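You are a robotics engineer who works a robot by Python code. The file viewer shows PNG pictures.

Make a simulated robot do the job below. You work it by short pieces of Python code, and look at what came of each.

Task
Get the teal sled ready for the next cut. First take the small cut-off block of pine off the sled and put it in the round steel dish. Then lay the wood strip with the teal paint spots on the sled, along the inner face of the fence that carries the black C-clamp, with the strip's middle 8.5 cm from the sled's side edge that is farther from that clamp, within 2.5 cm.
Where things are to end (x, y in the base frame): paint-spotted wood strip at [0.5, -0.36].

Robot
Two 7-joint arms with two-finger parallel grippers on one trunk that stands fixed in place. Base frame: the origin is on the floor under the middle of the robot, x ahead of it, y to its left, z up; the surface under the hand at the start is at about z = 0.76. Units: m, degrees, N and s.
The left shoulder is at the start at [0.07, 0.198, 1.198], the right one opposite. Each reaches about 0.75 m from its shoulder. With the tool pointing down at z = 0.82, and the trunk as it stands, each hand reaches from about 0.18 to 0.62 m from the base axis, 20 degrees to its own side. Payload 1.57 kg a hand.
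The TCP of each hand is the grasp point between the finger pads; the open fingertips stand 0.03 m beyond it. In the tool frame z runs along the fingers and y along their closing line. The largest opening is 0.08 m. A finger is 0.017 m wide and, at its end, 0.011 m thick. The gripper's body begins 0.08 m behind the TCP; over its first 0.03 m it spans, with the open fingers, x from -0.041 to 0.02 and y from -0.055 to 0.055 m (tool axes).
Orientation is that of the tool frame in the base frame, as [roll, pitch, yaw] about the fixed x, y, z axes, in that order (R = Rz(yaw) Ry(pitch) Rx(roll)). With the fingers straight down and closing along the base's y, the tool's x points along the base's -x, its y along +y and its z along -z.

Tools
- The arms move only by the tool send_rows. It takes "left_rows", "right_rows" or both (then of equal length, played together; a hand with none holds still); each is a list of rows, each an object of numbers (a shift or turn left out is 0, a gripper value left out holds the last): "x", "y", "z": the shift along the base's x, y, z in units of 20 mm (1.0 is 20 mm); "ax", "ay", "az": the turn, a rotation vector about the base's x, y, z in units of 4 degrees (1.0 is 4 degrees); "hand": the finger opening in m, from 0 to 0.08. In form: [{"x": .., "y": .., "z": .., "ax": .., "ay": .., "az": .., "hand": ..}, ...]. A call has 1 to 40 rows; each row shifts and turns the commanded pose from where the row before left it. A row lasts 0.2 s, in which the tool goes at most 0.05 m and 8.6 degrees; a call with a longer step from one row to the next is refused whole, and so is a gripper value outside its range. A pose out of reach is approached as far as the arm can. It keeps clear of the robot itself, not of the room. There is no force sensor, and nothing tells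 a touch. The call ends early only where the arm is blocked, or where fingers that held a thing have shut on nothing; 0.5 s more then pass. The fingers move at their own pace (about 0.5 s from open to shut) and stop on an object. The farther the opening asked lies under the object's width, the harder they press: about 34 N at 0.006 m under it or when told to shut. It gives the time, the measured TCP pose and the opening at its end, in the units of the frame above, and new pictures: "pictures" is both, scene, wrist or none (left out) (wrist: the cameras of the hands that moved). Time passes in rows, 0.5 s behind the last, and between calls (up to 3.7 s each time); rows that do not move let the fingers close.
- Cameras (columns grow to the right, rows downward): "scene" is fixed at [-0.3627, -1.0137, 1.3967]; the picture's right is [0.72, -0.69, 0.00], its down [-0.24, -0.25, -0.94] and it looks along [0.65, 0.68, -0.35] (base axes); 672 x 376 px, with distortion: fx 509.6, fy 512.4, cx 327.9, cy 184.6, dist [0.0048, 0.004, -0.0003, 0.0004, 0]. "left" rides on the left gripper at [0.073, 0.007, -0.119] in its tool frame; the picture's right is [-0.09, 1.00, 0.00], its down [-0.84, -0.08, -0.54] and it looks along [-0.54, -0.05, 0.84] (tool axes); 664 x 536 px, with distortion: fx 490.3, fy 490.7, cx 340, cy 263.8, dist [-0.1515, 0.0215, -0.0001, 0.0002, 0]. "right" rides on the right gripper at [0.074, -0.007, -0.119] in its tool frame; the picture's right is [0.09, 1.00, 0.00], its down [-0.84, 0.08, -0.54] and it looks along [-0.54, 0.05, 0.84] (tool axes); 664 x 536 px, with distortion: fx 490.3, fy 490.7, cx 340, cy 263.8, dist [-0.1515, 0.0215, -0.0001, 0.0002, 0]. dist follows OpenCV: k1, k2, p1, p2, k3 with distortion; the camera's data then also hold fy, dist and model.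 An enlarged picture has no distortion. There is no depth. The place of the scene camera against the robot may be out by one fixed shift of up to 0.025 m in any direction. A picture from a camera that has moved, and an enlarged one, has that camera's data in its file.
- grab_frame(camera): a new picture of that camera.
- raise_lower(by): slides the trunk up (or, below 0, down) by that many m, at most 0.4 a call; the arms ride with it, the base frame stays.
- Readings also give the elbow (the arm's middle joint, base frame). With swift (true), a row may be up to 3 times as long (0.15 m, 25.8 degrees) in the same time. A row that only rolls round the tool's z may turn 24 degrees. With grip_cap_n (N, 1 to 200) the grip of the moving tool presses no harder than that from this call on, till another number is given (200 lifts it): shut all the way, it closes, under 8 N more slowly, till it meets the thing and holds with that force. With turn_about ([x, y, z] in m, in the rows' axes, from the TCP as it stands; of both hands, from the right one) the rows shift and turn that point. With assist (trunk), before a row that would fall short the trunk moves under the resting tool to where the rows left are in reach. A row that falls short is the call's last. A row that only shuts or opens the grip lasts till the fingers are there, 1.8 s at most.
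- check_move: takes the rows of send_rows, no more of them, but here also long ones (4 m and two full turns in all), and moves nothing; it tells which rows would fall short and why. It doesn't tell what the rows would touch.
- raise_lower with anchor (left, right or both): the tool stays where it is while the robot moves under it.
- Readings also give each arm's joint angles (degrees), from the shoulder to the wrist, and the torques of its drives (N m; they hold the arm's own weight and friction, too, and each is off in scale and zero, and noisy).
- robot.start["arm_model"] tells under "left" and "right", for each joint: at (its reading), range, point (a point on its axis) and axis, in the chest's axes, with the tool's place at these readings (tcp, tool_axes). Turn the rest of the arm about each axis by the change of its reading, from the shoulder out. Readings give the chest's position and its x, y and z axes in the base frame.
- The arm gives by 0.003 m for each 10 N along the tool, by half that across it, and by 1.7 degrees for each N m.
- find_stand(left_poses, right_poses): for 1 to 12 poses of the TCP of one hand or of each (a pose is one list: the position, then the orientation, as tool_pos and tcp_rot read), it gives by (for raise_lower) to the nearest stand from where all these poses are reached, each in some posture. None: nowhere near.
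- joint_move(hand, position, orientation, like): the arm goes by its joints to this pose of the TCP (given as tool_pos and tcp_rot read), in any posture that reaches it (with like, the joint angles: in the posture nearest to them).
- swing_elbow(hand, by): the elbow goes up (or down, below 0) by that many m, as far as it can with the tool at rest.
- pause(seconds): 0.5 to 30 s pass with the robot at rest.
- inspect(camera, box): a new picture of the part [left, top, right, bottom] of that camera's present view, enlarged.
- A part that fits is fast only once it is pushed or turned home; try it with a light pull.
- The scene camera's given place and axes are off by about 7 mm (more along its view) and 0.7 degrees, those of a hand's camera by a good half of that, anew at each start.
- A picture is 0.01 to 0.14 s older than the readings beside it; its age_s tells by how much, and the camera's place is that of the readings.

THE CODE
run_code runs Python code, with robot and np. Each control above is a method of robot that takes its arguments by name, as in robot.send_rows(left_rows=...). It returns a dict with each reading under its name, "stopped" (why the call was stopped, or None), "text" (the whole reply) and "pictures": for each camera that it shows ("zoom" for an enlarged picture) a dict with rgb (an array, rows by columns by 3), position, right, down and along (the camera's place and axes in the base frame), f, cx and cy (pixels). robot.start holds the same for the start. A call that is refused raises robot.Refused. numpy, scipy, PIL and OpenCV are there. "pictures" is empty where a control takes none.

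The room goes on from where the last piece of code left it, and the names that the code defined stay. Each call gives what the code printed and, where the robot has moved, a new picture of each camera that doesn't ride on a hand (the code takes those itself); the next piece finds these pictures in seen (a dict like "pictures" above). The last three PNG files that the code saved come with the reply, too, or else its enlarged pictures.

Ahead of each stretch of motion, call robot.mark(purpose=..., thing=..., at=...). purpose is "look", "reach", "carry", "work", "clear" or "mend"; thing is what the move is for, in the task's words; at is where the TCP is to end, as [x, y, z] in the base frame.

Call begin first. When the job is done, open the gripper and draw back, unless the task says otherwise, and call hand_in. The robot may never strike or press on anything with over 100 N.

Request:
begin()

```text
The code runs in /workdir/runs/start0.
t: 0.0
left_tool_pos: [0.4468, -0.0535, 1.118]
left_tcp_rot: [179.8, -0.1, 179.9]
left_gripper_width: 0.0801
left_joint angles: [100.2, 7.6, -76.1, 85.7, 99.2, -105.7, 80.6]
left_joint torques: [9.36, 0.76, 5.88, -1.86, -0.86, 0.0, -0.11]
left_elbow: [0.3165, 0.2056, 1.2491]
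right_tool_pos: [0.3543, -0.4073, 1.2075]
right_tcp_rot: [179.9, -0.1, 180.0]
right_gripper_width: 0.0798
right_joint angles: [8.8, 112.3, 20.1, 103.4, 120.3, -111.0, 21.4]
right_joint torques: [5.18, 8.95, 5.45, -2.19, -0.51, 0.25, 0.01]
right_elbow: [0.0799, -0.4245, 1.3044]
trunk travel left (down, up): [-0.771, 0.169]
chest position: [0.0036, -0.0022, 1.1983]
chest axes: [[1.0, -0.0002, -0.0023], [0.0002, 1.0, 0.0015], [0.0023, -0.0015, 1.0]]
at 0 s; pictures: scene
```

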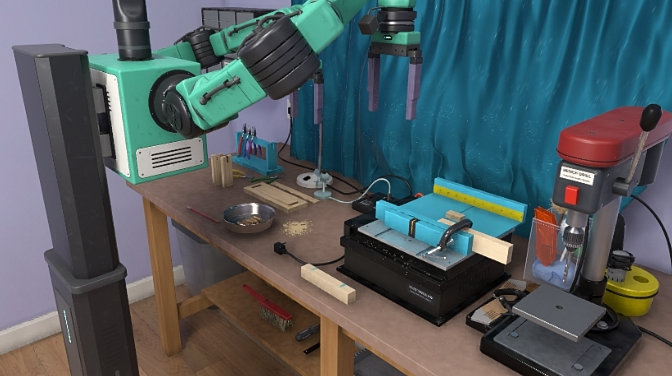

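```python
from PIL import Image
import cv2
print(robot.start.keys())
print(robot.start['arm_model'])
def save(p,name):
    Image.fromarray(p['rgb']).save(name)
r=robot.inspect(camera='scene',box=[330,160,550,300]); Z1=r['pictures']['zoom']; save(Z1,'z1.png')
print({k:v for k,v in Z1.items() if k!='rgb'},Z1['rgb'].shape)
r=robot.grab_frame(camera='right'); R0=r['pictures']['right']; save(R0,'r0.png')
print({k:v for k,v in R0.items() if k!='rgb'})
r=robot.grab_frame(camera='left'); L0=r['pictures']['left']; save(L0,'l0.png')
print({k:v for k,v in L0.items() if k!='rgb'})
```

```text
dict_keys(['stopped', 'text', 't', 'left_tool_pos', 'left_tcp_rot', 'left_gripper_width', 'left_joint angles', 'left_joint torques', 'left_elbow', 'right_tool_pos', 'right_tcp_rot', 'right_gripper_width', 'right_joint angles', 'right_joint torques', 'right_elbow', 'trunk travel left (down, up)', 'chest position', 'chest axes', 'pictures', 'arm_model'])
{'left': {'at': [100.15, 7.59, -76.12, 85.69, 99.18, -105.69, 80.59], 'range': [[-66.0, 170.0], [-23.0, 147.0], [-147.0, 147.0], [2.0, 144.0], [-164.0, 164.0], [-115.0, 115.0], [-172.0, 172.0]], 'point': [[0.0672, 0.1353, 0.0003], [0.0672, 0.2001, 0.0002], [0.1403, 0.21, 0.0134], [0.3132, 0.2064, 0.0516], [0.3543, 0.1255, 0.0808], [0.4413, -0.0492, 0.1339], [0.4415, -0.0493, 0.0789]], 'axis': [[0.0, -1.0, 0.0015], [-0.1785, 0.0015, 0.9839], [-0.9753, -0.1323, -0.1768], [0.2045, -0.2391, -0.9492], [-0.1563, 0.9493, -0.2728], [-0.9866, -0.1634, -0.0032], [-0.0036, 0.002, 1.0]], 'slides': [False, False, False, False, False, False, False], 'tcp': [0.4421, -0.0496, -0.0761], 'tool_axes': [[-1.0, 0.0, -0.0036], [0.0, 1.0, -0.002], [0.0036, -0.002, -1.0]]}, 'right': {'at': [8.84, 112.34, 20.12, 103.41, 120.3, -110.98, 21.44], 'range': [[-66.0, 170.0],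 [-23.0, 147.0], [-147.0, 147.0], [2.0, 144.0], [-164.0, 164.0], [-115.0, 115.0], [-172.0, 172.0]], 'point': [[0.0672, -0.1318, 0.0007], [0.0672, -0.1966, 0.0008], [0.0628, -0.2659, 0.029], [0.0768, -0.4239, 0.1077], [0.16, -0.4168, 0.1538], [0.3493, -0.4039, 0.2239], [0.3495, -0.404, 0.1689]], 'axis': [[0.0, -1.0, 0.0015], [-0.9878, -0.0002, -0.156], [-0.0593, -0.9244, 0.3769], [-0.4753, 0.3581, 0.8037], [0.8677, 0.3422, 0.3607], [0.3657, -0.9307, 0.0032], [0.0037, -0.002, -1.0]], 'slides': [False, False, False, False, False, False, False], 'tcp': [0.3501, -0.4043, 0.0139], 'tool_axes': [[-1.0, -0.0003, -0.0037], [-0.0002, 1.0, -0.002], [0.0037, -0.002, -1.0]]}}
{'position': array([-0.3627, -1.0137,  1.3967]), 'right': array([ 0.7223, -0.6916,  0.    ]), 'down': array([-0.2434, -0.2542, -0.936 ]), 'along': array([ 0.6474,  0.6761, -0.3519]), 'f': 1382.4, 'cx': 32.2, 'cy': 66.2, 'age_s': 0.104} (378, 672, 3)
{'position': array([ 0.281 , -0.4153,  1.3281]), 'right': array([-9.330e-02,  9.956e-01,  8.000e-04]), 'down': array([0.8367, 0.0779, 0.5421]), 'along': array([ 0.5397,  0.0513, -0.8403]), 'f': 490.3, 'cx': 340.0, 'cy': 263.8, 'fy': 490.7, 'dist': array([-1.515e-01,  2.150e-02, -1.000e-04,  2.000e-04,  0.000e+00]), 'model': 'radial', 'age_s': 0.078}
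{'position': array([ 0.3731, -0.0472,  1.2374]), 'right': array([0.0923, 0.9957, 0.001 ]), 'down': array([ 0.8372, -0.0782,  0.5412]), 'along': array([ 0.5389, -0.0491, -0.8409]), 'f': 490.3, 'cx': 340.0, 'cy': 263.8, 'fy': 490.7, 'dist': array([-1.515e-01,  2.150e-02, -1.000e-04,  2.000e-04,  0.000e+00]), 'model': 'radial', 'age_s': 0.092}
at 0 s; pictures: z1.png, r0.png, l0.png
```

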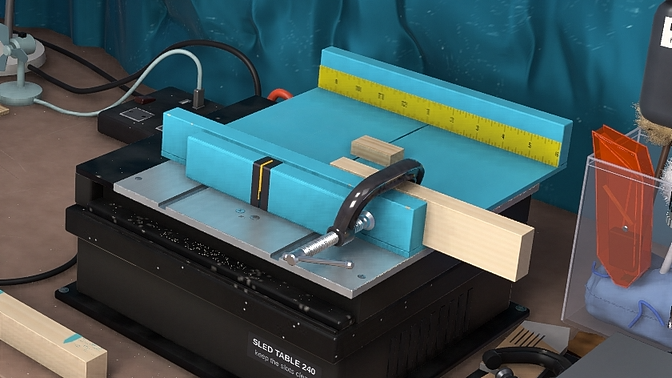

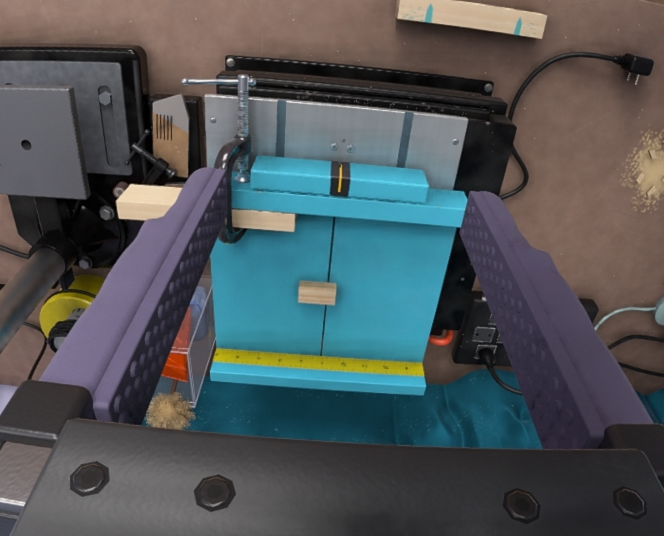

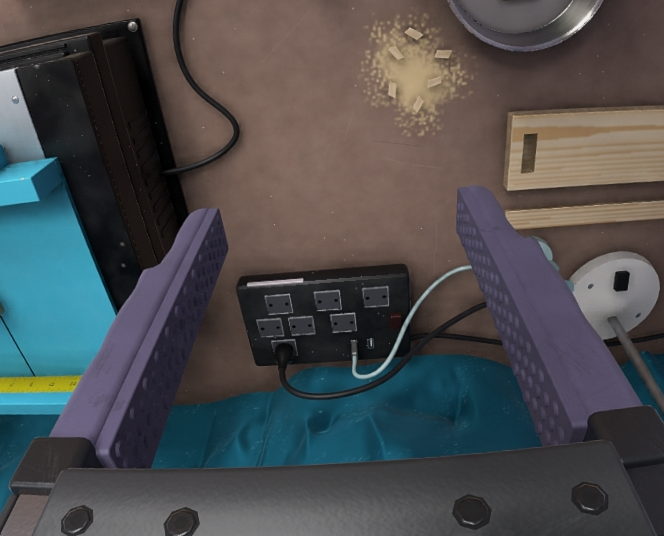

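```python
def insp(cam,box,name):
    r=robot.inspect(camera=cam,box=box); p=r['pictures']['zoom']; save(p,name); return p
RZ1=insp('right',[190,130,490,400],'a.png')
RZ2=insp('right',[380,0,560,100],'b.png')
SZ2=insp('scene',[280,245,380,315],'c.png')
print(RZ1['rgb'].shape,RZ2['rgb'].shape,SZ2['rgb'].shape)
```

```text
(536, 664, 3) (536, 664, 3) (378, 672, 3)
at 0 s; pictures: a.png, b.png, c.png
```

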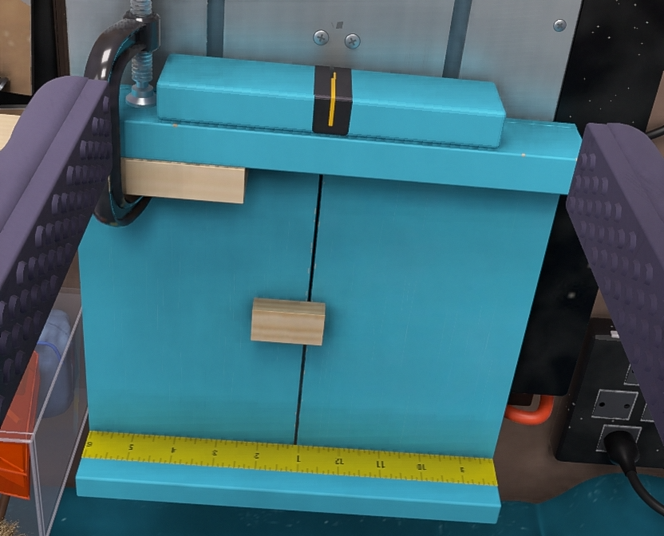

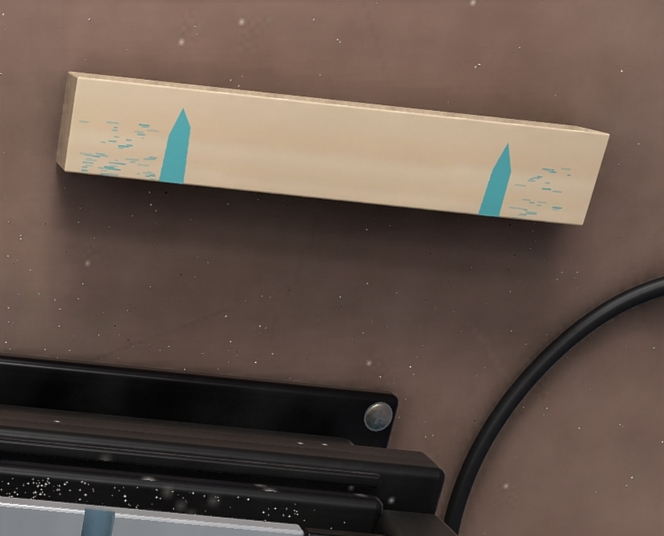

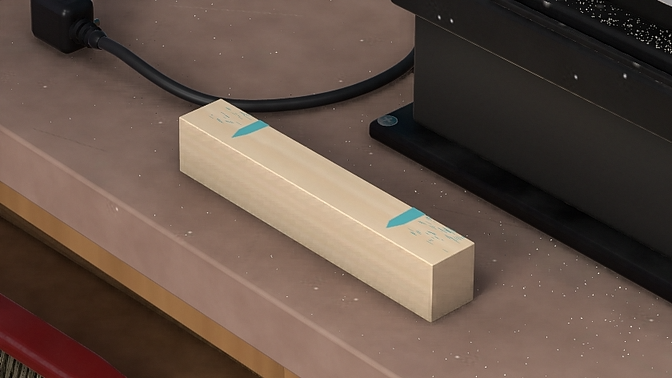

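```python
SZ3=insp('scene',[410,185,500,240],'a.png')
SZ4=insp('scene',[205,185,315,250],'b.png')
SZ5=insp('scene',[355,185,455,250],'c.png')
def ray(p,u,v):
    if 'dist' in p and p.get('dist') is not None:
        K=np.array([[p['f'],0,p['cx']],[0,p.get('fy',p['f']),p['cy']],[0,0,1.]])
        xy=cv2.undistortPointsIter(np.array([[[u,v]]],float),K,np.array(p['dist']),None,None,(3,100,1e-9))[0,0]
    else:
        xy=np.array([(u-p['cx'])/p['f'],(v-p['cy'])/p.get('fy',p['f'])])
    d=xy[0]*np.array(p['right'])+xy[1]*np.array(p['down'])+np.array(p['along'])
    return np.array(p['position'],float),d/np.linalg.norm(d)
def onz(p,u,v,z):
    o,d=ray(p,u,v); return o+d*(z-o[2])/d[2]
def tri(*obs):
    A=np.zeros((3,3));b=np.zeros(3);rs=[]
    for p,u,v in obs:
        o,d=ray(p,u,v);M=np.eye(3)-np.outer(d,d);A+=M;b+=M@o;rs.append((o,M))
    x=np.linalg.solve(A,b)
    return x.round(4),[round(float(np.linalg.norm(M@(x-o))),4) for o,M in rs]
def proj(p,X):
    v=np.array(X)-np.array(p['position'])
    x=v@p['right']/(v@p['along']);y=v@p['down']/(v@p['along'])
    if p.get('dist') is not None:
        k=p['dist'];r2=x*x+y*y;s=1+k[0]*r2+k[1]*r2*r2;x*=s;y*=s
    return np.array([p['cx']+p['f']*x,p['cy']+p.get('fy',p['f'])*y])
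np.set_printoptions(precision=4,suppress=True)
print('strip top corners')
print(tri((RZ2,78,77),(SZ2,433,263)))
print(tri((RZ2,65,171),(SZ2,474,243)))
print(tri((RZ2,609,134),(SZ2,179,117)))
print(tri((RZ2,583,224),(SZ2,221,98)))
```

```text
strip top corners
(array([ 0.3076, -0.3606,  0.799 ]), [0.0102, 0.0102])
(array([ 0.3313, -0.3603,  0.7973]), [0.0103, 0.0103])
(array([ 0.3065, -0.2111,  0.8051]), [0.0098, 0.0098])
(array([ 0.3296, -0.2113,  0.8053]), [0.0104, 0.0104])
at 0 s; pictures: a.png, b.png, c.png
```

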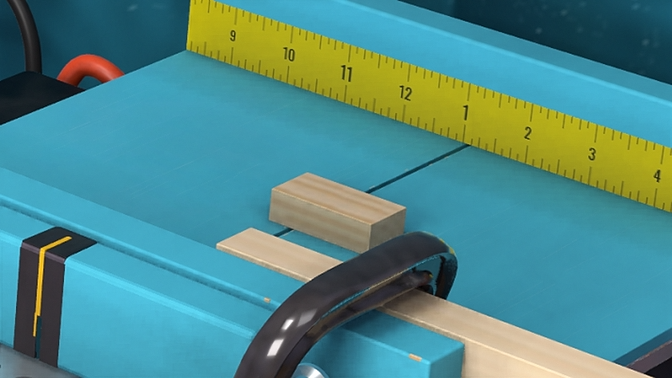

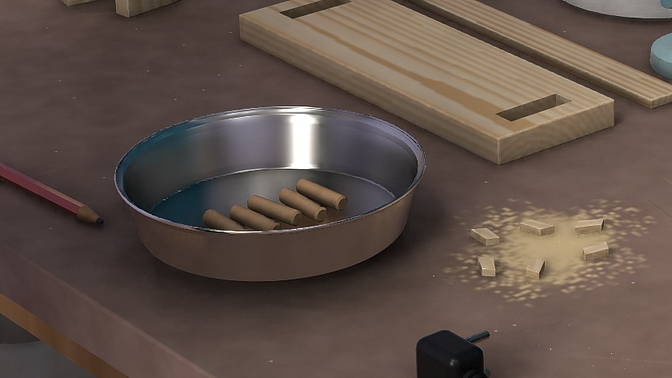

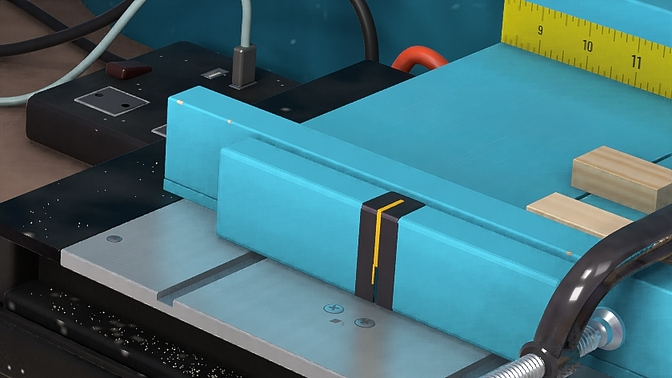

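```python
LZ1=insp('left',[0,0,260,210],'a.png')
RZ3=insp('right',[400,60,610,230],'b.png')
LZ2=insp('left',[340,0,664,200],'c.png')
```

```text
at 0 s; pictures: a.png, b.png, c.png
```

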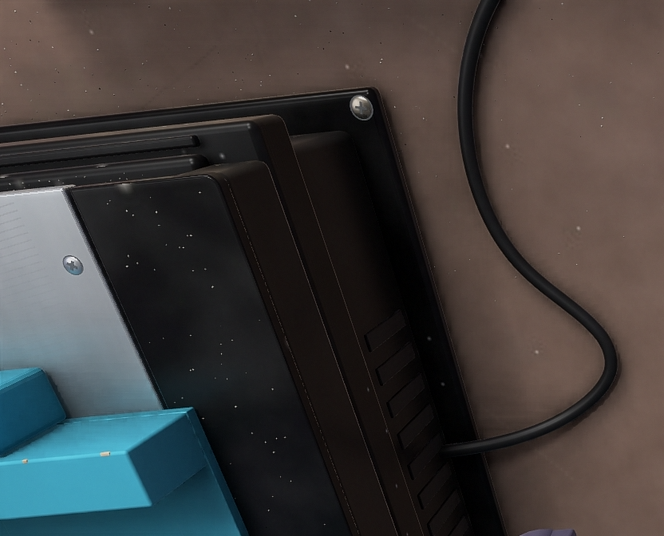

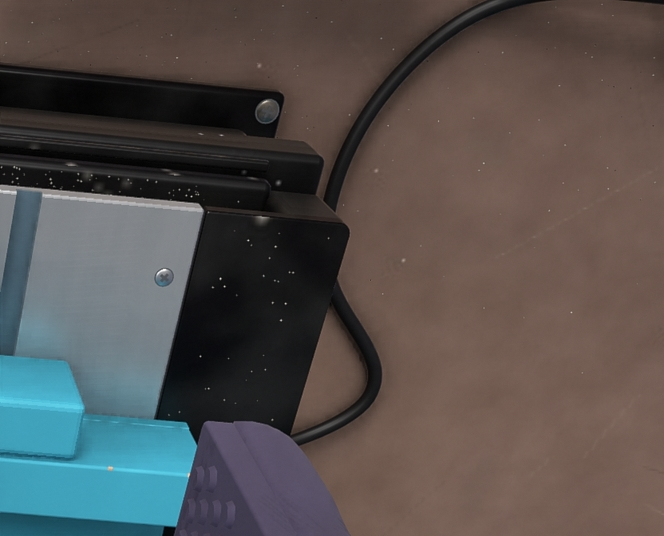

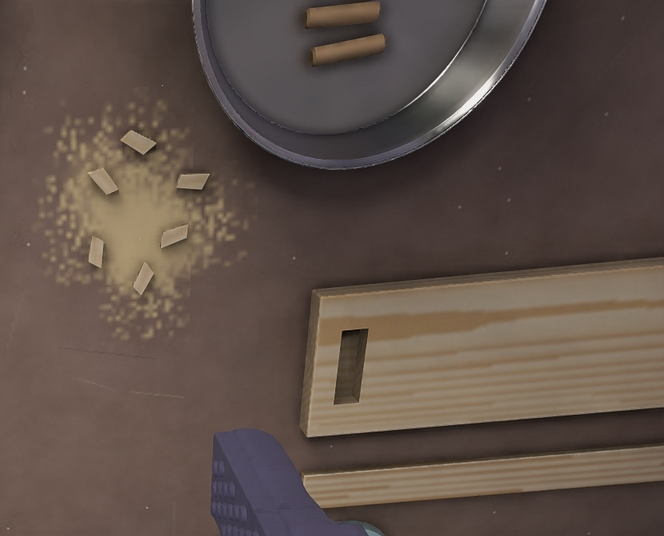

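```python
LZ3=insp('left',[0,220,260,430],'a.png')
RZ4=insp('right',[280,260,460,405],'b.png')
SZ6=insp('scene',[425,165,535,235],'c.png')
```

```text
at 0 s; pictures: a.png, b.png, c.png
```

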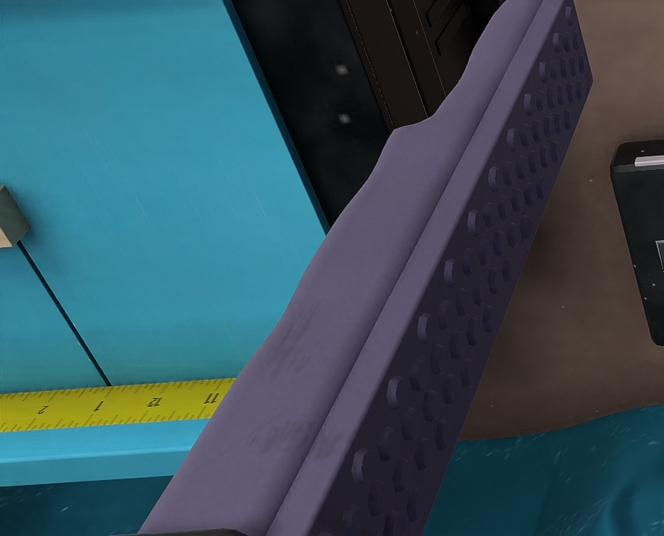

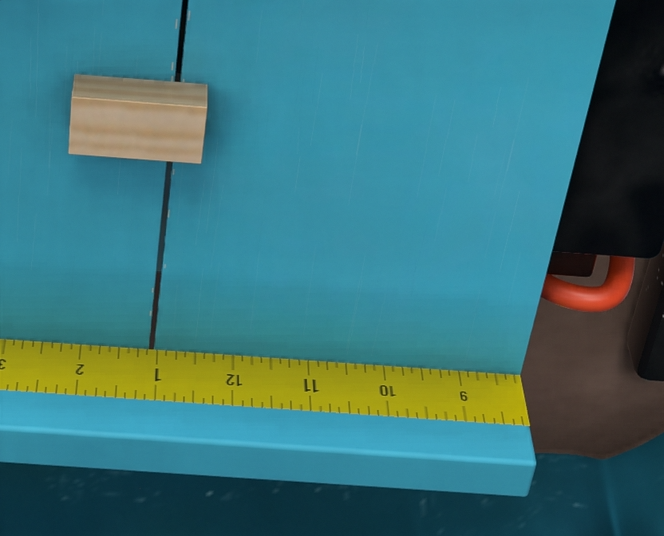

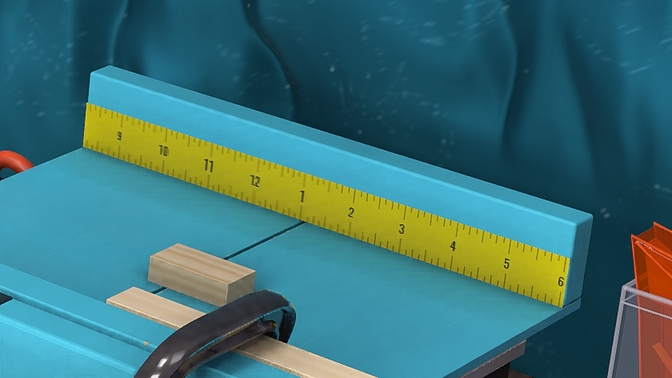

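```python
from scipy.optimize import least_squares
from scipy.spatial.transform import Rotation as Ro
for p in (LZ1,LZ2,LZ3,L0): p['cam']='left'
for p in (RZ1,RZ2,RZ3,RZ4,R0): p['cam']='right'
for p in (Z1,SZ2,SZ3,SZ4,SZ5,SZ6): p['cam']='scene'
F={
'basescrew':[(LZ1,361,107),(RZ3,267,111),(SZ2,389,120)],
'tscrew':[(LZ1,73,265),(RZ3,164,277),(SZ5,114,239)],
'chip1':[(LZ1,24,461),(RZ3,110,468),(SZ5,229,122)],
'chip2':[(LZ1,105,454),(SZ5,180,102)],
'kerf':[(LZ3,109,385),(RZ4,152,348),(SZ3,468,146)],
'two':[(LZ3,43,410),(RZ4,80,369),(SZ6,352,213)],
'twelve':[(LZ3,154,402),(RZ4,234,380),(SZ6,255,181)],
's1':[(RZ2,78,77),(SZ2,433,263)],'s2':[(RZ2,65,171),(SZ2,474,243)],'s3':[(RZ2,609,134),(SZ2,179,117)],'s4':[(RZ2,583,224),(SZ2,221,98)],
's1b':[(RZ2,69,71),(SZ2,432,322)],
'b1':[(RZ4,72,97),(SZ3,370,226)],'b2':[(RZ4,207,106),(SZ3,272,188)],'b3':[(RZ4,202,163),(SZ3,307,172)],'b4':[(RZ4,69,153),(SZ3,406,208)],
'b1b':[(RZ4,75,74),(SZ3,368,256)],'b2b':[(RZ4,208,84),(SZ3,269,220)],
'c1':[(LZ2,139,142),(SZ4,486,264)],'c2':[(LZ2,103,181),(SZ4,536,266)],'c3':[(LZ2,193,181),(SZ4,485,234)],'c4':[(LZ2,174,235),(SZ4,537,225)],'c5':[(LZ2,96,251),(SZ4,595,249)],'c6':[(LZ2,143,277),(SZ4,588,223)],
'p1':[(LZ2,318,294),(SZ4,499,139)],'p2':[(LZ2,308,436),(SZ4,614,100)],
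'ff1':[(RZ4,534,461),(SZ6,91,72)],'ff2':[(RZ4,528,495),(SZ6,110,65)],'ff4':[(RZ1,78,496),(SZ6,593,215)],
'stop1':[(RZ1,245,168),(SZ3,217,245)],'stop2':[(RZ1,243,203),(SZ3,251,228)],
'sc1':[(RZ1,321,37),(SZ5,365,322)],'sc2':[(RZ1,352,41),(SZ5,333,309)],
'nf1':[(LZ1,127,452),(SZ5,168,97)],'nf2':[(LZ1,151,507),(SZ5,198,86)],
'nf1b':[(LZ1,193,408),(SZ5,165,189)],
}
cams=['scene','left','right']
def corr(p,prm):
    i=cams.index(p['cam']);t=prm[6*i:6*i+3];w=prm[6*i+3:6*i+6]
    M=np.array([p['right'],p['down'],p['along']]).T
    M2=M@Ro.from_rotvec(w).as_matrix()
    q=dict(p);q['position']=np.array(p['position'])+M@t
    q['right'],q['down'],q['along']=M2.T
    return q
def BA(F,extra=None):
    names=list(F)
    x0=np.concatenate([np.zeros(18)]+[tri(*F[n])[0] for n in names])
    sig=np.array([.014]*3+[np.radians(.5)]*3+([.003]*3+[np.radians(.3)]*3)*2)
    def res(x):
        out=list(x[:18]/sig);cache={}
        P={n:x[18+3*i:21+3*i] for i,n in enumerate(names)}
        for n in names:
            for p,u,v in F[n]:
                if id(p) not in cache: cache[id(p)]=corr(p,x)
                out+=list((proj(cache[id(p)],P[n])-[u,v])/1.5)
        if extra: out+=extra(P)
        return np.array(out)
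    s=least_squares(res,x0,loss='soft_l1',x_scale=0.01)
    P={n:s.x[18+3*i:21+3*i] for i,n in enumerate(names)}
    print('cost',s.cost)
    for i,c in enumerate(cams): print(c,s.x[6*i:6*i+3],np.degrees(s.x[6*i+3:6*i+6]))
    for n in names: print(n,P[n],[ (proj(corr(p,s.x),P[n])-[u,v]).round(1).tolist() for p,u,v in F[n]])
    return s.x[:18],P
prm,P=BA(F)
```

```text
cost 7.180661387159146
scene [-0.0049  0.0032  0.0015] [-0.2055 -0.7282 -0.6888]
left [ 0.0005 -0.0016 -0.0022] [0.307  0.0205 0.1232]
right [-0.0011  0.0017  0.002 ] [-0.24   -0.2385  0.1556]
basescrew [ 0.394  -0.2383  0.7686] [[-0.1, 0.1], [-0.3, 0.4], [-0.8, 0.1]]
tscrew [ 0.4231 -0.2961  0.8891] [[-0.1, -0.1], [0.3, 0.1], [0.4, 0.2]]
chip1 [ 0.4721 -0.3107  0.9298] [[0.0, -0.1], [0.4, -0.3], [0.7, -0.1]]
chip2 [ 0.4723 -0.2842  0.93  ] [[0.0, -0.0], [0.0, -0.0]]
kerf [ 0.699  -0.4026  0.8935] [[0.2, 0.2], [-0.2, -0.3], [-0.1, -0.2]]
two [ 0.6993 -0.4256  0.9054] [[-0.1, -0.3], [0.1, 0.2], [0.1, 0.1]]
twelve [ 0.6989 -0.3752  0.9059] [[0.1, 0.1], [0.1, -0.4], [0.4, -0.4]]
s1 [ 0.3065 -0.3535  0.7874] [[-0.2, 0.1], [-0.3, -0.0]]
s2 [ 0.3305 -0.3532  0.7861] [[0.3, -0.2], [0.5, 0.0]]
s3 [ 0.307  -0.1973  0.7863] [[0.3, -0.1], [0.5, 0.1]]
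s4 [ 0.3307 -0.1974  0.7867] [[-0.0, 0.0], [-0.1, -0.0]]
s1b [ 0.3064 -0.3533  0.7599] [[-0.6, 0.3], [-1.1, -0.1]]
b1 [ 0.5897 -0.4328  0.9055] [[0.6, -0.7], [1.1, -0.4]]
b2 [ 0.5891 -0.3935  0.9064] [[-0.2, 0.2], [-0.3, 0.1]]
b3 [ 0.6105 -0.3931  0.906 ] [[-0.0, 0.0], [-0.1, 0.0]]
b4 [ 0.6104 -0.433   0.9058] [[0.2, -0.2], [0.2, -0.1]]
b1b [ 0.5896 -0.433   0.8944] [[-0.1, 0.1], [-0.1, 0.1]]
b2b [ 0.5898 -0.3931  0.8941] [[-0.0, 0.0], [-0.1, 0.0]]
c1 [0.4307 0.0175 0.7625] [[0.3, -0.5], [0.7, -0.0]]
c2 [ 0.4467 -0.0007  0.7628] [[0.2, -0.3], [0.4, -0.0]]
c3 [0.451  0.0441 0.7627] [[0.2, -0.3], [0.4, -0.0]]
c4 [0.4761 0.0348 0.7629] [[-0.1, 0.1], [-0.1, 0.0]]
c5 [ 0.48   -0.0053  0.7628] [[0.2, -0.3], [0.4, -0.1]]
c6 [0.4956 0.0187 0.7635] [[-0.0, 0.0], [-0.0, 0.0]]
p1 [0.5098 0.1071 0.7761] [[-0.4, 0.5], [-0.8, 0.0]]
p2 [0.5907 0.1099 0.7743] [[-0.3, 0.6], [-0.7, 0.1]]
ff1 [ 0.6984 -0.2799  0.9337] [[-0.1, 0.1], [-0.1, 0.1]]
ff2 [ 0.7151 -0.2787  0.9328] [[-0.4, 0.4], [-0.8, 0.3]]
ff4 [ 0.7145 -0.5287  0.9327] [[-0.1, 0.1], [-0.1, 0.1]]
stop1 [ 0.4903 -0.4393  0.9313] [[-0.6, 0.6], [-0.5, 0.2]]
stop2 [ 0.5086 -0.4393  0.9316] [[-0.1, 0.1], [-0.1, 0.0]]
sc1 [ 0.4387 -0.4082  0.8899] [[-0.2, 0.2], [-0.2, 0.0]]
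sc2 [ 0.4392 -0.393   0.8894] [[0.5, -0.4], [0.5, -0.1]]
nf1 [ 0.4725 -0.2773  0.9299] [[-0.2, 0.4], [-0.5, 0.3]]
nf2 [ 0.4908 -0.2778  0.9301] [[0.2, -0.6], [0.7, -0.5]]
nf1b [ 0.4726 -0.2778  0.8893] [[-0.2, 0.4], [-0.5, 0.3]]
at 0 s; pictures: none, as the robot has not moved
```

```python
C=lambda p: corr(p,prm)
print('dowel ends')
print(tri((C(LZ2),313,57),(C(SZ4),340,202)),tri((C(LZ2),384,43),(C(SZ4),301,186)))
print(tri((C(LZ2),308,18),(C(SZ4),320,213)),tri((C(LZ2),380,11),(C(SZ4),283,195)))
for uv in [(252,202),(297,218),(234,212),(274,227),(207,217),(243,232)]: print(onz(C(SZ4),*uv,0.767))
rimS=[(115,178),(130,146),(180,120),(240,109),(290,107),(350,114),(400,131),(425,160),(412,190),(370,213),(310,228),(250,233),(190,228),(140,210)]
rimL=[(192,5),(199,55),(222,108),(262,149),(330,169),(400,156),(460,121),(510,67),(545,5)]
def res(x):
    o=[]
    for p,l in ((C(SZ4),rimS),(C(LZ2),rimL)):
        for u,v in l: o.append(np.linalg.norm(onz(p,u,v,x[2])[:2]-x[:2])-x[3])
    return o
s=least_squares(res,[.36,.13,.79,.07]);print(s.x,np.round(s.fun,4))
for uv in [(206,20),(225,80),(270,122),(330,134),(400,113),(455,62),(487,5)]:
    q=onz(C(LZ2),*uv,0.763);print(q,np.linalg.norm(q[:2]-s.x[:2]))
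SZ7=insp('scene',[150,0,450,220],'a.png')
SZ8=insp('scene',[340,0,460,130],'b.png')
SZ7['cam']=SZ8['cam']='scene'
```

```text
dowel ends
(array([0.401 , 0.0942, 0.7783]), [0.0005, 0.0005]) (array([0.399 , 0.1255, 0.777 ]), [0.0, 0.0])
(array([0.3859, 0.0903, 0.7784]), [0.0002, 0.0002]) (array([0.3863, 0.1222, 0.7771]), [0.0003, 0.0003])
[0.3821 0.1443 0.767 ]
[0.3879 0.1138 0.767 ]
[0.3688 0.1404 0.767 ]
[0.3735 0.1127 0.767 ]
[0.3556 0.1444 0.767 ]
[0.359  0.1181 0.767 ]
[0.3706 0.1092 0.8014 0.0751] [-0.0013  0.0011  0.0028  0.0007 -0.0007 -0.0024 -0.0015 -0.      0.0012
  0.0006 -0.0001 -0.     -0.0001 -0.0014 -0.0003  0.      0.0005  0.0009
  0.0004 -0.      0.0001 -0.0002 -0.0002]
[0.383  0.0483 0.763 ] 0.062172702112027876
[0.4081 0.058  0.763 ] 0.06345787785751823
[0.428  0.0804 0.763 ] 0.06421461644467213
[0.436  0.1098 0.763 ] 0.06541234779840639
[0.43   0.1424 0.763 ] 0.06800118099255661
[0.4108 0.1649 0.763 ] 0.06862946536312106
[0.3892 0.1753 0.763 ] 0.06863284660644921
at 0 s; pictures: a.png, b.png
```

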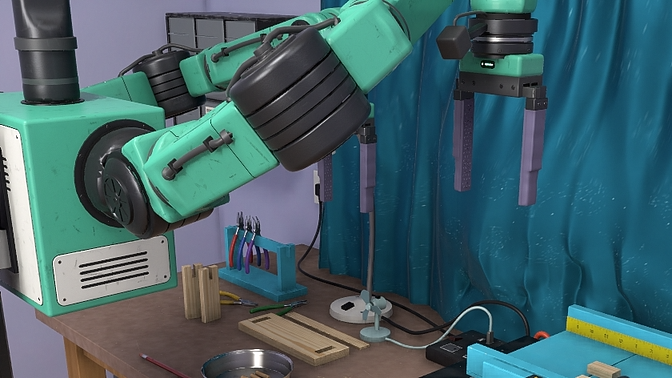

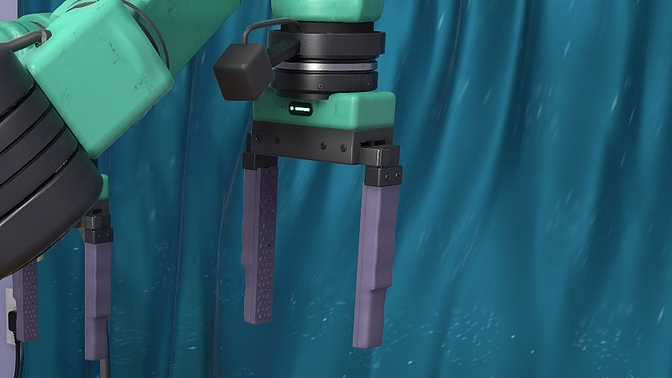

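```python
from scipy.interpolate import PchipInterpolator
from scipy.spatial.transform import Slerp
DOWN=Ro.from_euler('xyz',[180,0,180],degrees=True)
def ori(tilt=0,yaw=0):   # tilt>0: fingers lean toward +x (before yaw)
    return Ro.from_euler('z',yaw,degrees=True)*Ro.from_euler('y',-tilt,degrees=True)*DOWN
state=dict(robot.start)
def pose(h): return np.array(state[h+'_tool_pos']),Ro.from_euler('xyz',state[h+'_tcp_rot'],degrees=True)
def mkrows(p0,Ra,pts,Rb,n,hand=None,rot_span=(0,1),h0=None,hand_span=(0,1)):
    pts=np.array([p0]+list(pts),float)
    d=np.r_[0,np.cumsum(np.linalg.norm(np.diff(pts,axis=0),axis=1))];d/=d[-1]
    f=PchipInterpolator(d,pts)
    t=np.linspace(0,1,n+1);s=(1-np.cos(np.pi*t))/2
    sm=lambda a,sp:(lambda u:u*u*(3-2*u))(np.clip((a-sp[0])/(sp[1]-sp[0]),0,1))
    Rs=Slerp([0,1],Ro.concatenate([Ra,Rb]))(sm(t,rot_span));Ps=f(s);rows=[]
    for i in range(n):
        dp=(Ps[i+1]-Ps[i])/0.02;dr=(Rs[i+1]*Rs[i].inv()).as_rotvec(degrees=True)/4
        r=dict(x=float(dp[0]),y=float(dp[1]),z=float(dp[2]),ax=float(dr[0]),ay=float(dr[1]),az=float(dr[2]))
        if hand is not None and t[i+1]>=hand_span[0]: r['hand']=float(hand)
        rows.append(r)
    return rows
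def stat(rows):
    print(len(rows),'max step',max(np.linalg.norm([r.get(k,0) for k in 'xyz']) for r in rows)*.02,'max turn',max(np.linalg.norm([r.get(k,0) for k in ('ax','ay','az')]) for r in rows)*4)
def go(**kw):
    global state
    r=robot.send_rows(**kw);state=r;print(r['text']);return r
p0,Ra=pose('right')
blk=np.array([0.600,-0.413,0.894])
for tilt in (0,8,12,16,20):
    Rb=ori(tilt);z=Rb.as_matrix()[:,2]
    tip=blk+[0,0,0.002+0.0085*np.sin(np.radians(tilt))];g=tip-0.03*z
    rows=mkrows(p0,Ra,[g-0.06*z,g],Rb,20)
    print(tilt,g,z,robot.check_move(right_rows=rows)['text'])
```

```text
0 [ 0.6   -0.413  0.926] [ 0.  0. -1.] right hand would fall short: row 11, 12, 13, 15, 17 (row 11: joint 1, 2 at its end (1 is at the shoulder); short by 0.016 m and 0.0 degrees; no clear posture reaches the last pose from here; it does with the tool turned by [0.0, -30.0, 0.0] degrees about the base axes; with assist the robot looks for a place from which the rows are in reach)
8 [ 0.5958 -0.413   0.9269] [ 0.1392  0.     -0.9903] right hand would fall short: row 15, 16, 17, 19 (row 15: joint 1, 2 at its end (1 is at the shoulder); short by 0.021 m and 0.0 degrees; another posture of the arm reaches the last pose; with assist the robot looks for a place from which the rows are in reach)
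12 [ 0.5938 -0.413   0.9271] [ 0.2079  0.     -0.9781] right hand would fall short: row 17, 19 (row 17: joint 1, 2 at its end (1 is at the shoulder); short by 0.017 m and 0.0 degrees; another posture of the arm reaches the last pose; with assist the robot looks for a place from which the rows are in reach)
16 [ 0.5917 -0.413   0.9272] [ 0.2756  0.     -0.9613] right hand would fall short: row 20 (row 20: joint 1, 2 at its end (1 is at the shoulder); short by 0.004 m and 0.0 degrees; another posture of the arm reaches the last pose; with assist the robot looks for a place from which the rows are in reach)
20 [ 0.5897 -0.413   0.9271] [ 0.342   0.     -0.9397] every row is in reach
at 0 s; pictures: scene
```

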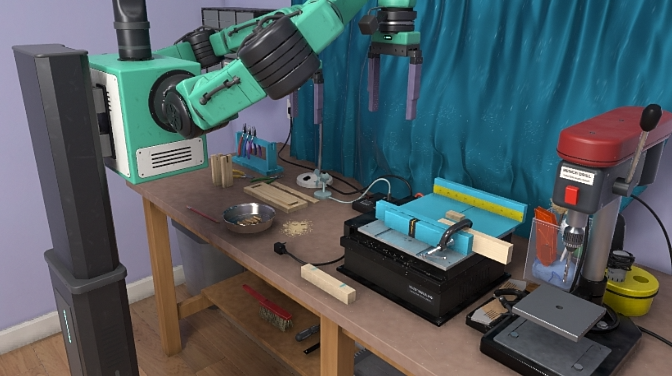

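```python
AM=robot.start['arm_model']
def fk(h,q,chest=None):
    m=AM[h];T=np.eye(4);pts=[]
    for i in range(7):
        a=np.array(m['axis'][i]);a=a/np.linalg.norm(a);p=np.array(m['point'][i])
        pts.append(T[:3,:3]@p+T[:3,3])
        Rm=Ro.from_rotvec(a*np.radians(q[i]-m['at'][i])).as_matrix()
        A=np.eye(4);A[:3,:3]=Rm;A[:3,3]=p-Rm@p;T=T@A
    c=np.array(state['chest position'] if chest is None else chest);Rc=np.array(state['chest axes']).T
    pos=Rc@(T[:3,:3]@m['tcp']+T[:3,3])+c
    Rt=Rc@T[:3,:3]@np.array(m['tool_axes']).T
    return pos,Ro.from_matrix(Rt),np.array(pts)@Rc.T+c
print(fk('right',state['right_joint angles']))
def ik(h,pos,Rt,q0,chest=None,w=1e-4):
    rg=np.array(AM[h]['range'])
    def res(q):
        p,Rq,_=fk(h,q,chest)
        return np.r_[(p-pos)*10,(Rq*Rt.inv()).as_rotvec()*2,(q-np.array(q0))*w]
    s=least_squares(res,np.clip(q0,rg[:,0]+3.1,rg[:,1]-3.1),bounds=(rg[:,0]+3,rg[:,1]-3))
    return s.x.round(1),round(np.linalg.norm(s.fun[:3])/10,4),fk(h,s.x,chest)[2][3]
targets={'blk12':([0.5938,-0.413,0.927],ori(12)),'blk16':([0.5917,-0.413,0.927],ori(16)),'pre':([0.572,-0.413,0.995],ori(16)),
'dish90':([0.37,0.135,0.805],ori(16,90)),'dish0':([0.37,0.135,0.805],ori(16,0)),'strip90':([0.3186,-0.275,0.795],ori(0,90)),'place90':([0.525,-0.357,0.93],ori(0,90)),'push90':([0.55,-0.357,0.96],ori(0,90))}
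for q0 in ([80,20,60,60,-80,-60,-30],[80,20,60,60,90,70,0],[80,20,60,60,-90,-70,60],[-30,130,0,60,120,-70,20]):
    print(q0)
    for n,(p,Rt) in targets.items(): print(' ',n,*ik('right',np.array(p),Rt,q0))
```

```text
(array([ 0.3536, -0.4067,  1.2104]), Rotation.from_matrix(array([[-1.    , -0.0006,  0.0001],
                            [-0.0006,  1.    ,  0.0002],
                            [-0.0001,  0.0002, -1.    ]])), array([[ 0.0708, -0.134 ,  1.1986],
       [ 0.0708, -0.1988,  1.1987],
       [ 0.0664, -0.2682,  1.2267],
       [ 0.0807, -0.4264,  1.305 ],
       [ 0.164 , -0.4194,  1.3509],
       [ 0.3536, -0.4067,  1.4204],
       [ 0.3536, -0.4067,  1.3654]]))
[80, 20, 60, 60, -80, -60, -30]
  blk12 [ 79.9   6.3  74.6  22.4 -65.2 -76.3 -28.7] 0.0 [ 0.3136 -0.2528  1.1628]
  blk16 [ 78.7   0.1  77.3  35.5 -63.9 -75.  -36. ] 0.0 [ 0.3169 -0.2265  1.1559]
  pre [ 84.6  -5.8  76.2  49.1 -66.6 -84.5 -41.9] 0.0 [ 0.3215 -0.2005  1.1818]
  dish90 [ 11.3 -20.  -45.   81.2   5.1 -91.4 -41.8] 0.0 [ 0.1348 -0.0949  0.9789]
  dish0 [  61.8  -20.   144.     5.  -109.7  -65.5   -6.5] 0.1412 [ 0.2719 -0.1287  1.0652]
  strip90 [  -5.   -20.    15.6  115.7  -18.3 -104.3 -112.8] 0.0 [ 0.0769 -0.1203  0.9599]
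  place90 [  73.6  -13.9   70.    53.   -67.8  -92.6 -125.8] 0.0 [ 0.3121 -0.1643  1.1376]
  push90 [  79.1   -8.7   69.7   41.4  -68.9  -93.9 -120.1] 0.0 [ 0.319  -0.1868  1.1608]
[80, 20, 60, 60, 90, 70, 0]
  blk12 [ 82.2   0.8  94.1  53.4 104.   75.4 123.3] 0.0 [ 0.3176 -0.2299  1.163 ]
  blk16 [ 83.5  -3.8  97.7  63.  106.7  72.2 116.5] 0.0 [ 0.3198 -0.2099  1.1664]
  pre [ 89.4  -9.2  92.5  75.2 104.6  81.1 112.5] 0.0 [ 0.3218 -0.1861  1.1951]
  dish90 [ 59.5 -20.  144.    5.   57.8  70.9  93.2] 0.0738 [ 0.2665 -0.1287  1.0574]
  dish0 [ 57.9 -20.  144.    5.   54.7  59.7 169. ] 0.1083 [ 0.2625 -0.1287  1.052 ]
  strip90 [ -2.6 -20.   35.5 120.5 161.  107.2  46.9] 0.0053 [ 0.0827 -0.1285  0.9576]
  place90 [ 77.2 -17.6  83.8  78.9 102.4  89.8  29.3] 0.0 [ 0.3118 -0.1497  1.1469]
  push90 [ 80.7 -12.6  81.6  68.8 100.8  92.6  34.7] 0.0 [ 0.3179 -0.171   1.1623]
[80, 20, 60, 60, -90, -70, 60]
  blk12 [ 80.4   6.3  77.1  22.2 -67.8 -75.8 -28.8] 0.0 [ 0.3137 -0.2531  1.1641]
  blk16 [ 78.3   0.2  76.1  35.6 -62.7 -75.3 -35.9] 0.0 [ 0.3167 -0.2265  1.1547]
  pre [ 82.7  -5.5  72.1  49.5 -62.6 -86.1 -41.3] 0.0 [ 0.321  -0.2013  1.1752]
  dish90 [ 37.  -20.  144.    5.  -31.9 -28.4 169. ] 0.1642 [ 0.1974 -0.1287  0.9932]
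  dish0 [ 11.7 -20.  -60.3  75.2 -13.5 -90.6  61.2] 0.0 [ 0.1304 -0.0907  0.9797]
  strip90 [102.4 -20.  144.  112.1 -70.8 -43.6 169. ] 0.0173 [ 0.3103 -0.1287  1.2283]
  place90 [121.3  -6.9 144.   95.8 -85.8 -34.4 169. ] 0.0455 [ 0.296  -0.1852  1.3094]
  push90 [124.2  -7.1 144.   94.7 -86.4 -34.1 169. ] 0.0509 [ 0.2901 -0.1843  1.3205]
[-30, 130, 0, 60, 120, -70, 20]
  blk12 [-63.  144.   20.6  66.9 135.5 -42.1   3.9] 0.0163 [ 0.2677 -0.3378  1.2698]
  blk16 [-63.  144.   19.3  67.3 137.2 -38.7   2.7] 0.0091 [ 0.2675 -0.3383  1.2695]
  pre [-52.9 137.6  23.9  72.5 128.7 -50.2   6.2] 0.0 [ 0.2393 -0.3591  1.2941]
  dish90 [-63.  144.   34.7 137.1  57.2 -18.5  22.6] 0.1734 [ 0.2695 -0.3329  1.2743]
  dish0 [-63.  144.   34.7 139.8  43.3 -30.  119.9] 0.1828 [ 0.2695 -0.3329  1.2743]
  strip90 [-59.  124.8   3.5 129.6  57.6 -34.2 -12.1] 0.0 [ 0.2085 -0.4029  1.2492]
  place90 [-62.9 138.6  32.9  77.1 122.2 -60.5 -73.3] 0.0 [ 0.2571 -0.3528  1.2677]
  push90 [-63.  144.   33.   67.7 128.5 -64.8 -78.2] 0.0019 [ 0.2693 -0.3335  1.2737]
at 0 s; pictures: none, as the robot has not moved
```

```python
targets['strip-90']=([0.3186,-0.275,0.795],ori(0,-90));targets['place-90']=([0.525,-0.357,0.93],ori(0,-90))
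for q0 in ([70,30,-60,60,70,-80,50],[50,40,-40,70,50,-80,30],[90,30,-80,60,90,-80,50]):
    print(q0)
    for n,(p,Rt) in targets.items(): print(' ',n,*ik('right',np.array(p),Rt,q0))
```

```text
[70, 30, -60, 60, 70, -80, 50]
  blk12 [ 69.1  44.3 -63.5  52.9  70.2 -78.1   5.3] 0.0 [ 0.2585 -0.3554  1.1402]
  blk16 [ 65.1  50.  -62.1  62.8  69.7 -74.2   9.3] 0.0 [ 0.2391 -0.3743  1.1348]
  pre [ 68.4  57.3 -58.7  75.   71.7 -83.5  13.3] 0.0 [ 0.2201 -0.3962  1.155 ]
  dish90 [ 57.3   6.8 -95.6  91.2  57.6 -66.3  -1.9] 0.0 [ 0.2809 -0.2009  1.0607]
  dish0 [ 47.   -4.3 -94.6  85.2  31.3 -87.1  93.6] 0.0 [ 0.25   -0.1527  1.0285]
  strip90 [ 44.4  80.4 -88.5 129.2  53.8 -62.8 -32.3] 0.0 [ 0.1196 -0.4405  1.1498]
  place90 [ 67.4  54.2 -68.2  78.9  76.6 -90.5 -67.8] 0.0 [ 0.229  -0.3863  1.1439]
  push90 [ 73.3  47.7 -68.2  68.7  76.2 -94.4 -71.7] 0.0 [ 0.253  -0.3663  1.1548]
  strip-90 [ 35.7  80.1 -79.3 129.2  53.3 -64.  146.9] 0.0 [ 0.1158 -0.4402  1.1448]
  place-90 [ 59.4  51.2 -55.5  78.4  69.7 -95.3 110.6] 0.0 [ 0.229  -0.379   1.1233]
[50, 40, -40, 70, 50, -80, 30]
  blk12 [ 61.8  38.6 -43.9  50.8  55.5 -83.8   1.4] 0.0 [ 0.2629 -0.3397  1.1186]
  blk16 [ 55.7  43.2 -40.9  61.   55.7 -81.3   4.9] 0.0 [ 0.2433 -0.3567  1.1065]
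  pre [ 56.6  49.4 -36.7  73.6  58.4 -91.8   9.1] 0.0 [ 0.2292 -0.3778  1.121 ]
  dish90 [ 43.2   4.6 -81.3  89.6  46.1 -76.5 -10.1] 0.0 [ 0.2459 -0.1916  1.0185]
  dish0 [ 30.7  -8.4 -79.6  81.2  12.9 -92.   79.9] 0.0 [ 0.1991 -0.1355  0.992 ]
  strip90 [ 22.7  79.  -65.7 129.1  52.5 -66.1 -34.5] 0.0 [ 0.1094 -0.4392  1.1362]
  place90 [ 56.   49.2 -49.7  78.1  66.1 -97.7 -70.5] 0.0 [ 0.2295 -0.374   1.1132]
  push90 [  64.2   43.2  -51.3   67.7   64.7 -100.7  -74.3] 0.0 [ 0.2558 -0.3539  1.1286]
  strip-90 [ -15.8   11.2   -1.   122.    10.9 -105.5   97. ] 0.0 [ 0.0309 -0.247   0.9552]
  place-90 [  45.3   34.9  -24.    75.    43.9 -108.6  100.6] 0.0 [ 0.2389 -0.3323  1.068 ]
[90, 30, -80, 60, 90, -80, 50]
  blk12 [ 80.   47.  -86.4  53.9  85.2 -71.1   7.3] 0.0 [ 0.2589 -0.3626  1.1673]
  blk16 [ 78.9  53.  -86.8  63.6  83.3 -66.3  11.5] 0.0 [ 0.2403 -0.3817  1.167 ]
  pre [ 85.4  60.7 -84.5  75.6  83.3 -75.4  15.2] 0.0 [ 0.2167 -0.4033  1.1896]
  dish90 [  69.8    5.4 -108.1   92.2   66.9  -56.     4.1] 0.0 [ 0.3036 -0.1959  1.1039]
  dish0 [  61.8   -4.7 -107.6   87.8   45.5  -79.1  104. ] 0.0 [ 0.2844 -0.1519  1.0747]
  strip90 [  65.6   80.2 -110.9  129.3   54.7  -60.   -30.4] 0.0 [ 0.1287 -0.4406  1.1616]
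  place90 [ 82.2  56.1 -89.9  79.3  86.9 -82.9 -66.7] 0.0 [ 0.2316 -0.3908  1.1767]
  push90 [ 85.3  49.7 -88.2  69.1  87.8 -87.3 -70.6] 0.0 [ 0.2531 -0.3713  1.1846]
  strip-90 [  57.4   80.5 -102.2  129.3   54.3  -61.1  148.9] 0.0 [ 0.1251 -0.4407  1.157 ]
  place-90 [ 80.4  56.1 -87.4  79.3  85.7 -83.8 113.3] 0.0 [ 0.2311 -0.3907  1.1729]
at 0 s; pictures: none, as the robot has not moved
```

```python
Rg=ori(10);zg=Rg.as_matrix()[:,2]
g=blk+[0,0,0.002+0.0085*np.sin(np.radians(10))]-0.03*zg
pre=g-0.07*zg
q1,e,el=ik('right',pre,Rg,[78,55,-70,65,78,-82,10]);print(g,pre,q1,e,el)
print(ik('right',g,Rg,q1))
q0=np.array(state['right_joint angles'])
for s in np.linspace(0,1,11):
    p,Rq,pts=fk('right',q0+(q1-q0)*s);print(round(s,1),p,Rq.as_matrix()[:,2],pts[3],pts[5])
SZ9=insp('scene',[470,80,672,376],'a.png');SZ9['cam']='scene'
S0=dict(robot.start['pictures']['scene']);S0['cam']='scene'
print('drill table hole',tri((C(R0),26,145),(C(S0),558,307)))
print('col',tri((C(R0),53,250),(C(S0),592,280)))
for uv in [(560,135),(575,195),(652,118)]:
    o,d=ray(C(S0),*uv);print(o+d*(-0.72-o[1])/d[1])
```

```text
[ 0.5948 -0.413   0.927 ] [ 0.5826 -0.413   0.996 ] [ 80.3  49.2 -71.7  59.2  77.4 -86.2   8.4] 0.0 [ 0.2528 -0.3707  1.1764]
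(array([ 75. ,  42.2, -73.6,  47.2,  77. , -77. ,   3.8]), np.float64(0.0), array([ 0.2689, -0.3469,  1.1538]))
0.0 [ 0.3536 -0.4067  1.2104] [ 0.0001  0.0002 -1.    ] [ 0.0807 -0.4264  1.305 ] [ 0.3536 -0.4067  1.4204]
0.1 [ 0.3618 -0.4413  1.1869] [ 0.0651  0.0969 -0.9932] [ 0.0767 -0.4375  1.2771] [ 0.3481 -0.4617  1.3955]
0.2 [ 0.3728 -0.4675  1.1557] [ 0.1164  0.1762 -0.9774] [ 0.0795 -0.445   1.2489] [ 0.3483 -0.5045  1.361 ]
0.3 [ 0.3879 -0.4835  1.1196] [ 0.1507  0.2378 -0.9595] [ 0.089  -0.4484  1.2221] [ 0.3562 -0.5334  1.3211]
0.4 [ 0.4075 -0.4889  1.0822] [ 0.1674  0.2809 -0.945 ] [ 0.1045 -0.4479  1.1983] [ 0.3723 -0.5479  1.2807]
0.5 [ 0.4314 -0.4848  1.0469] [ 0.1689  0.3034 -0.9378] [ 0.1251 -0.4435  1.1791] [ 0.3959 -0.5485  1.2439]
0.6 [ 0.4585 -0.4733  1.017 ] [ 0.1597  0.3021 -0.9398] [ 0.1495 -0.4352  1.1655] [ 0.425  -0.5367  1.2144]
0.7 [ 0.4879 -0.4574  0.995 ] [ 0.1468  0.2733 -0.9507] [ 0.1761 -0.4235  1.1583] [ 0.457  -0.5148  1.1947]
0.8 [ 0.5186 -0.4403  0.983 ] [ 0.1389  0.2135 -0.967 ] [ 0.2032 -0.4085  1.1579] [ 0.4894 -0.4852  1.186 ]
0.9 [ 0.5503 -0.425   0.9826] [ 0.1451  0.1215 -0.9819] [ 0.2293 -0.3908  1.1641] [ 0.5198 -0.4505  1.1888]
1.0 [ 0.5825 -0.4134  0.9959] [ 0.1731 -0.0013 -0.9849] [ 0.2528 -0.3707  1.1764] [ 0.5461 -0.4131  1.2027]
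drill table hole (array([ 0.463 , -0.7247,  0.8705]), [0.0007, 0.0007])
col (array([ 0.5957, -0.7273,  0.8693]), [0.0042, 0.0042])
[ 0.3538 -0.72    1.2034]
[ 0.4536 -0.72    1.0852]
[ 0.7776 -0.72    1.1609]
at 0 s; pictures: a.png
```

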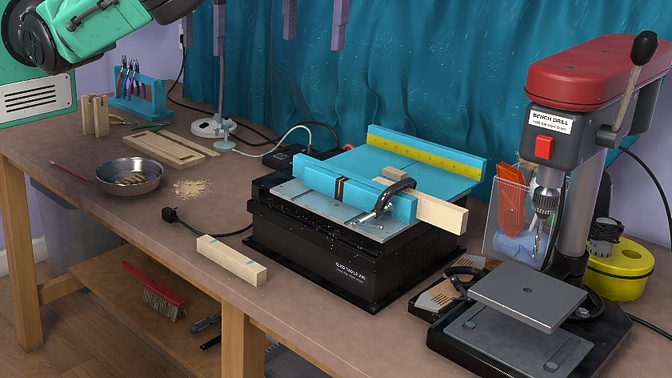

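```python
pre=g-0.125*zg
q1,e,el=ik('right',pre,Rg,[82,60,-68,70,80,-92,12]);print(g,pre,q1,e,el)
for s in np.linspace(0,1,11):
    p,Rq,pts=fk('right',q0+(q1-q0)*s);print(round(s,1),p,p+Rq.apply([0,-0.051,0.03]),pts[5])
print('clamp', tri((C(RZ1),108,120),(C(Z1),385,172)))
```

```text
[ 0.5948 -0.413   0.927 ] [ 0.5731 -0.413   1.0501] [ 85.4  51.1 -69.7  62.7  77.9 -93.5   9.6] 0.0 [ 0.248  -0.377   1.1941]
0.0 [ 0.3536 -0.4067  1.2104] [ 0.3536 -0.4577  1.1804] [ 0.3536 -0.4067  1.4204]
0.1 [ 0.3592 -0.4406  1.1906] [ 0.3564 -0.4885  1.1559] [ 0.346  -0.4592  1.3993]
0.2 [ 0.3681 -0.4659  1.1636] [ 0.3635 -0.5105  1.125 ] [ 0.3446 -0.5003  1.3694]
0.3 [ 0.3818 -0.4813  1.1324] [ 0.3761 -0.5229  1.0907] [ 0.3514 -0.5283  1.3348]
0.4 [ 0.4008 -0.4865  1.1005] [ 0.3947 -0.5259  1.0567] [ 0.3669 -0.5427  1.2999]
0.5 [ 0.4246 -0.4825  1.0712] [ 0.4187 -0.5208  1.0265] [ 0.3902 -0.5439  1.2691]
0.6 [ 0.4521 -0.4716  1.0477] [ 0.4469 -0.5101  1.0031] [ 0.4192 -0.5331  1.2458]
0.7 [ 0.4818 -0.4563  1.0322] [ 0.4781 -0.4964  0.9889] [ 0.4511 -0.5124  1.2322]
0.8 [ 0.5125 -0.4397  1.0265] [ 0.5111 -0.4827  0.9859] [ 0.483  -0.4839  1.2296]
0.9 [ 0.5433 -0.4245  1.032 ] [ 0.545  -0.4713  0.9959] [ 0.5123 -0.45    1.2381]
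1.0 [ 0.5734 -0.4126  1.0503] [ 0.5786 -0.4636  1.0206] [ 0.5367 -0.4129  1.257 ]
clamp (array([ 0.4651, -0.5005,  0.9517]), [0.0043, 0.0043])
at 0 s; pictures: none, as the robot has not moved
```

```python
pre=g-0.135*zg
q1,e,el=ik('right',pre,Rg,q1)
robot.mark(purpose='reach',thing='small cut-off block of pine',at=g.round(4).tolist())
state=robot.joint_move(hand='right',position=pre.tolist(),orientation=Rg.as_euler('xyz',degrees=True).tolist(),like=q1.tolist());print(state['text'])
def grab(cam,name):
    p=robot.grab_frame(camera=cam)['pictures'][cam];p['cam']=cam;save(p,name);return p
def insp(cam,box,name):
    p=robot.inspect(camera=cam,box=box)['pictures']['zoom'];p['cam']=cam;save(p,name);return p
R1=grab('right','a.png')
u,v=proj(C(R1),blk);print(u,v)
RZ5=insp('right',[int(u-100),int(v-80),int(u+100),int(v+80)],'b.png')
```

```text
t: 3.5
left_tool_pos: [0.4468, -0.0533, 1.1183]
left_tcp_rot: [179.8, -0.1, 179.9]
left_gripper_width: 0.0801
left_joint angles: [100.2, 7.6, -76.1, 85.9, 99.3, -105.8, 80.8]
left_joint torques: [9.18, 0.37, 5.89, -2.35, -0.89, 0.0, -0.13]
left_elbow: [0.3165, 0.2056, 1.2491]
right_tool_pos: [0.5707, -0.4131, 1.0594]
right_tcp_rot: [179.9, 10.0, 180.0]
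right_gripper_width: 0.0798
right_joint angles: [84.6, 51.6, -65.8, 64.5, 76.2, -96.5, 10.1]
right_joint torques: [11.44, 1.44, 5.35, 1.58, -0.47, 0.33, 0.04]
right_elbow: [0.2451, -0.375, 1.1954]
trunk travel left (down, up): [-0.771, 0.169]
chest position: [0.0046, -0.0014, 1.1978]
chest axes: [[1.0, 0.0, -0.0031], [0.0, 1.0, 0.0013], [0.0031, -0.0013, 1.0]]
344.0838790814387 95.94201308015414
at 3 s; pictures: scene, a.png, b.png
```

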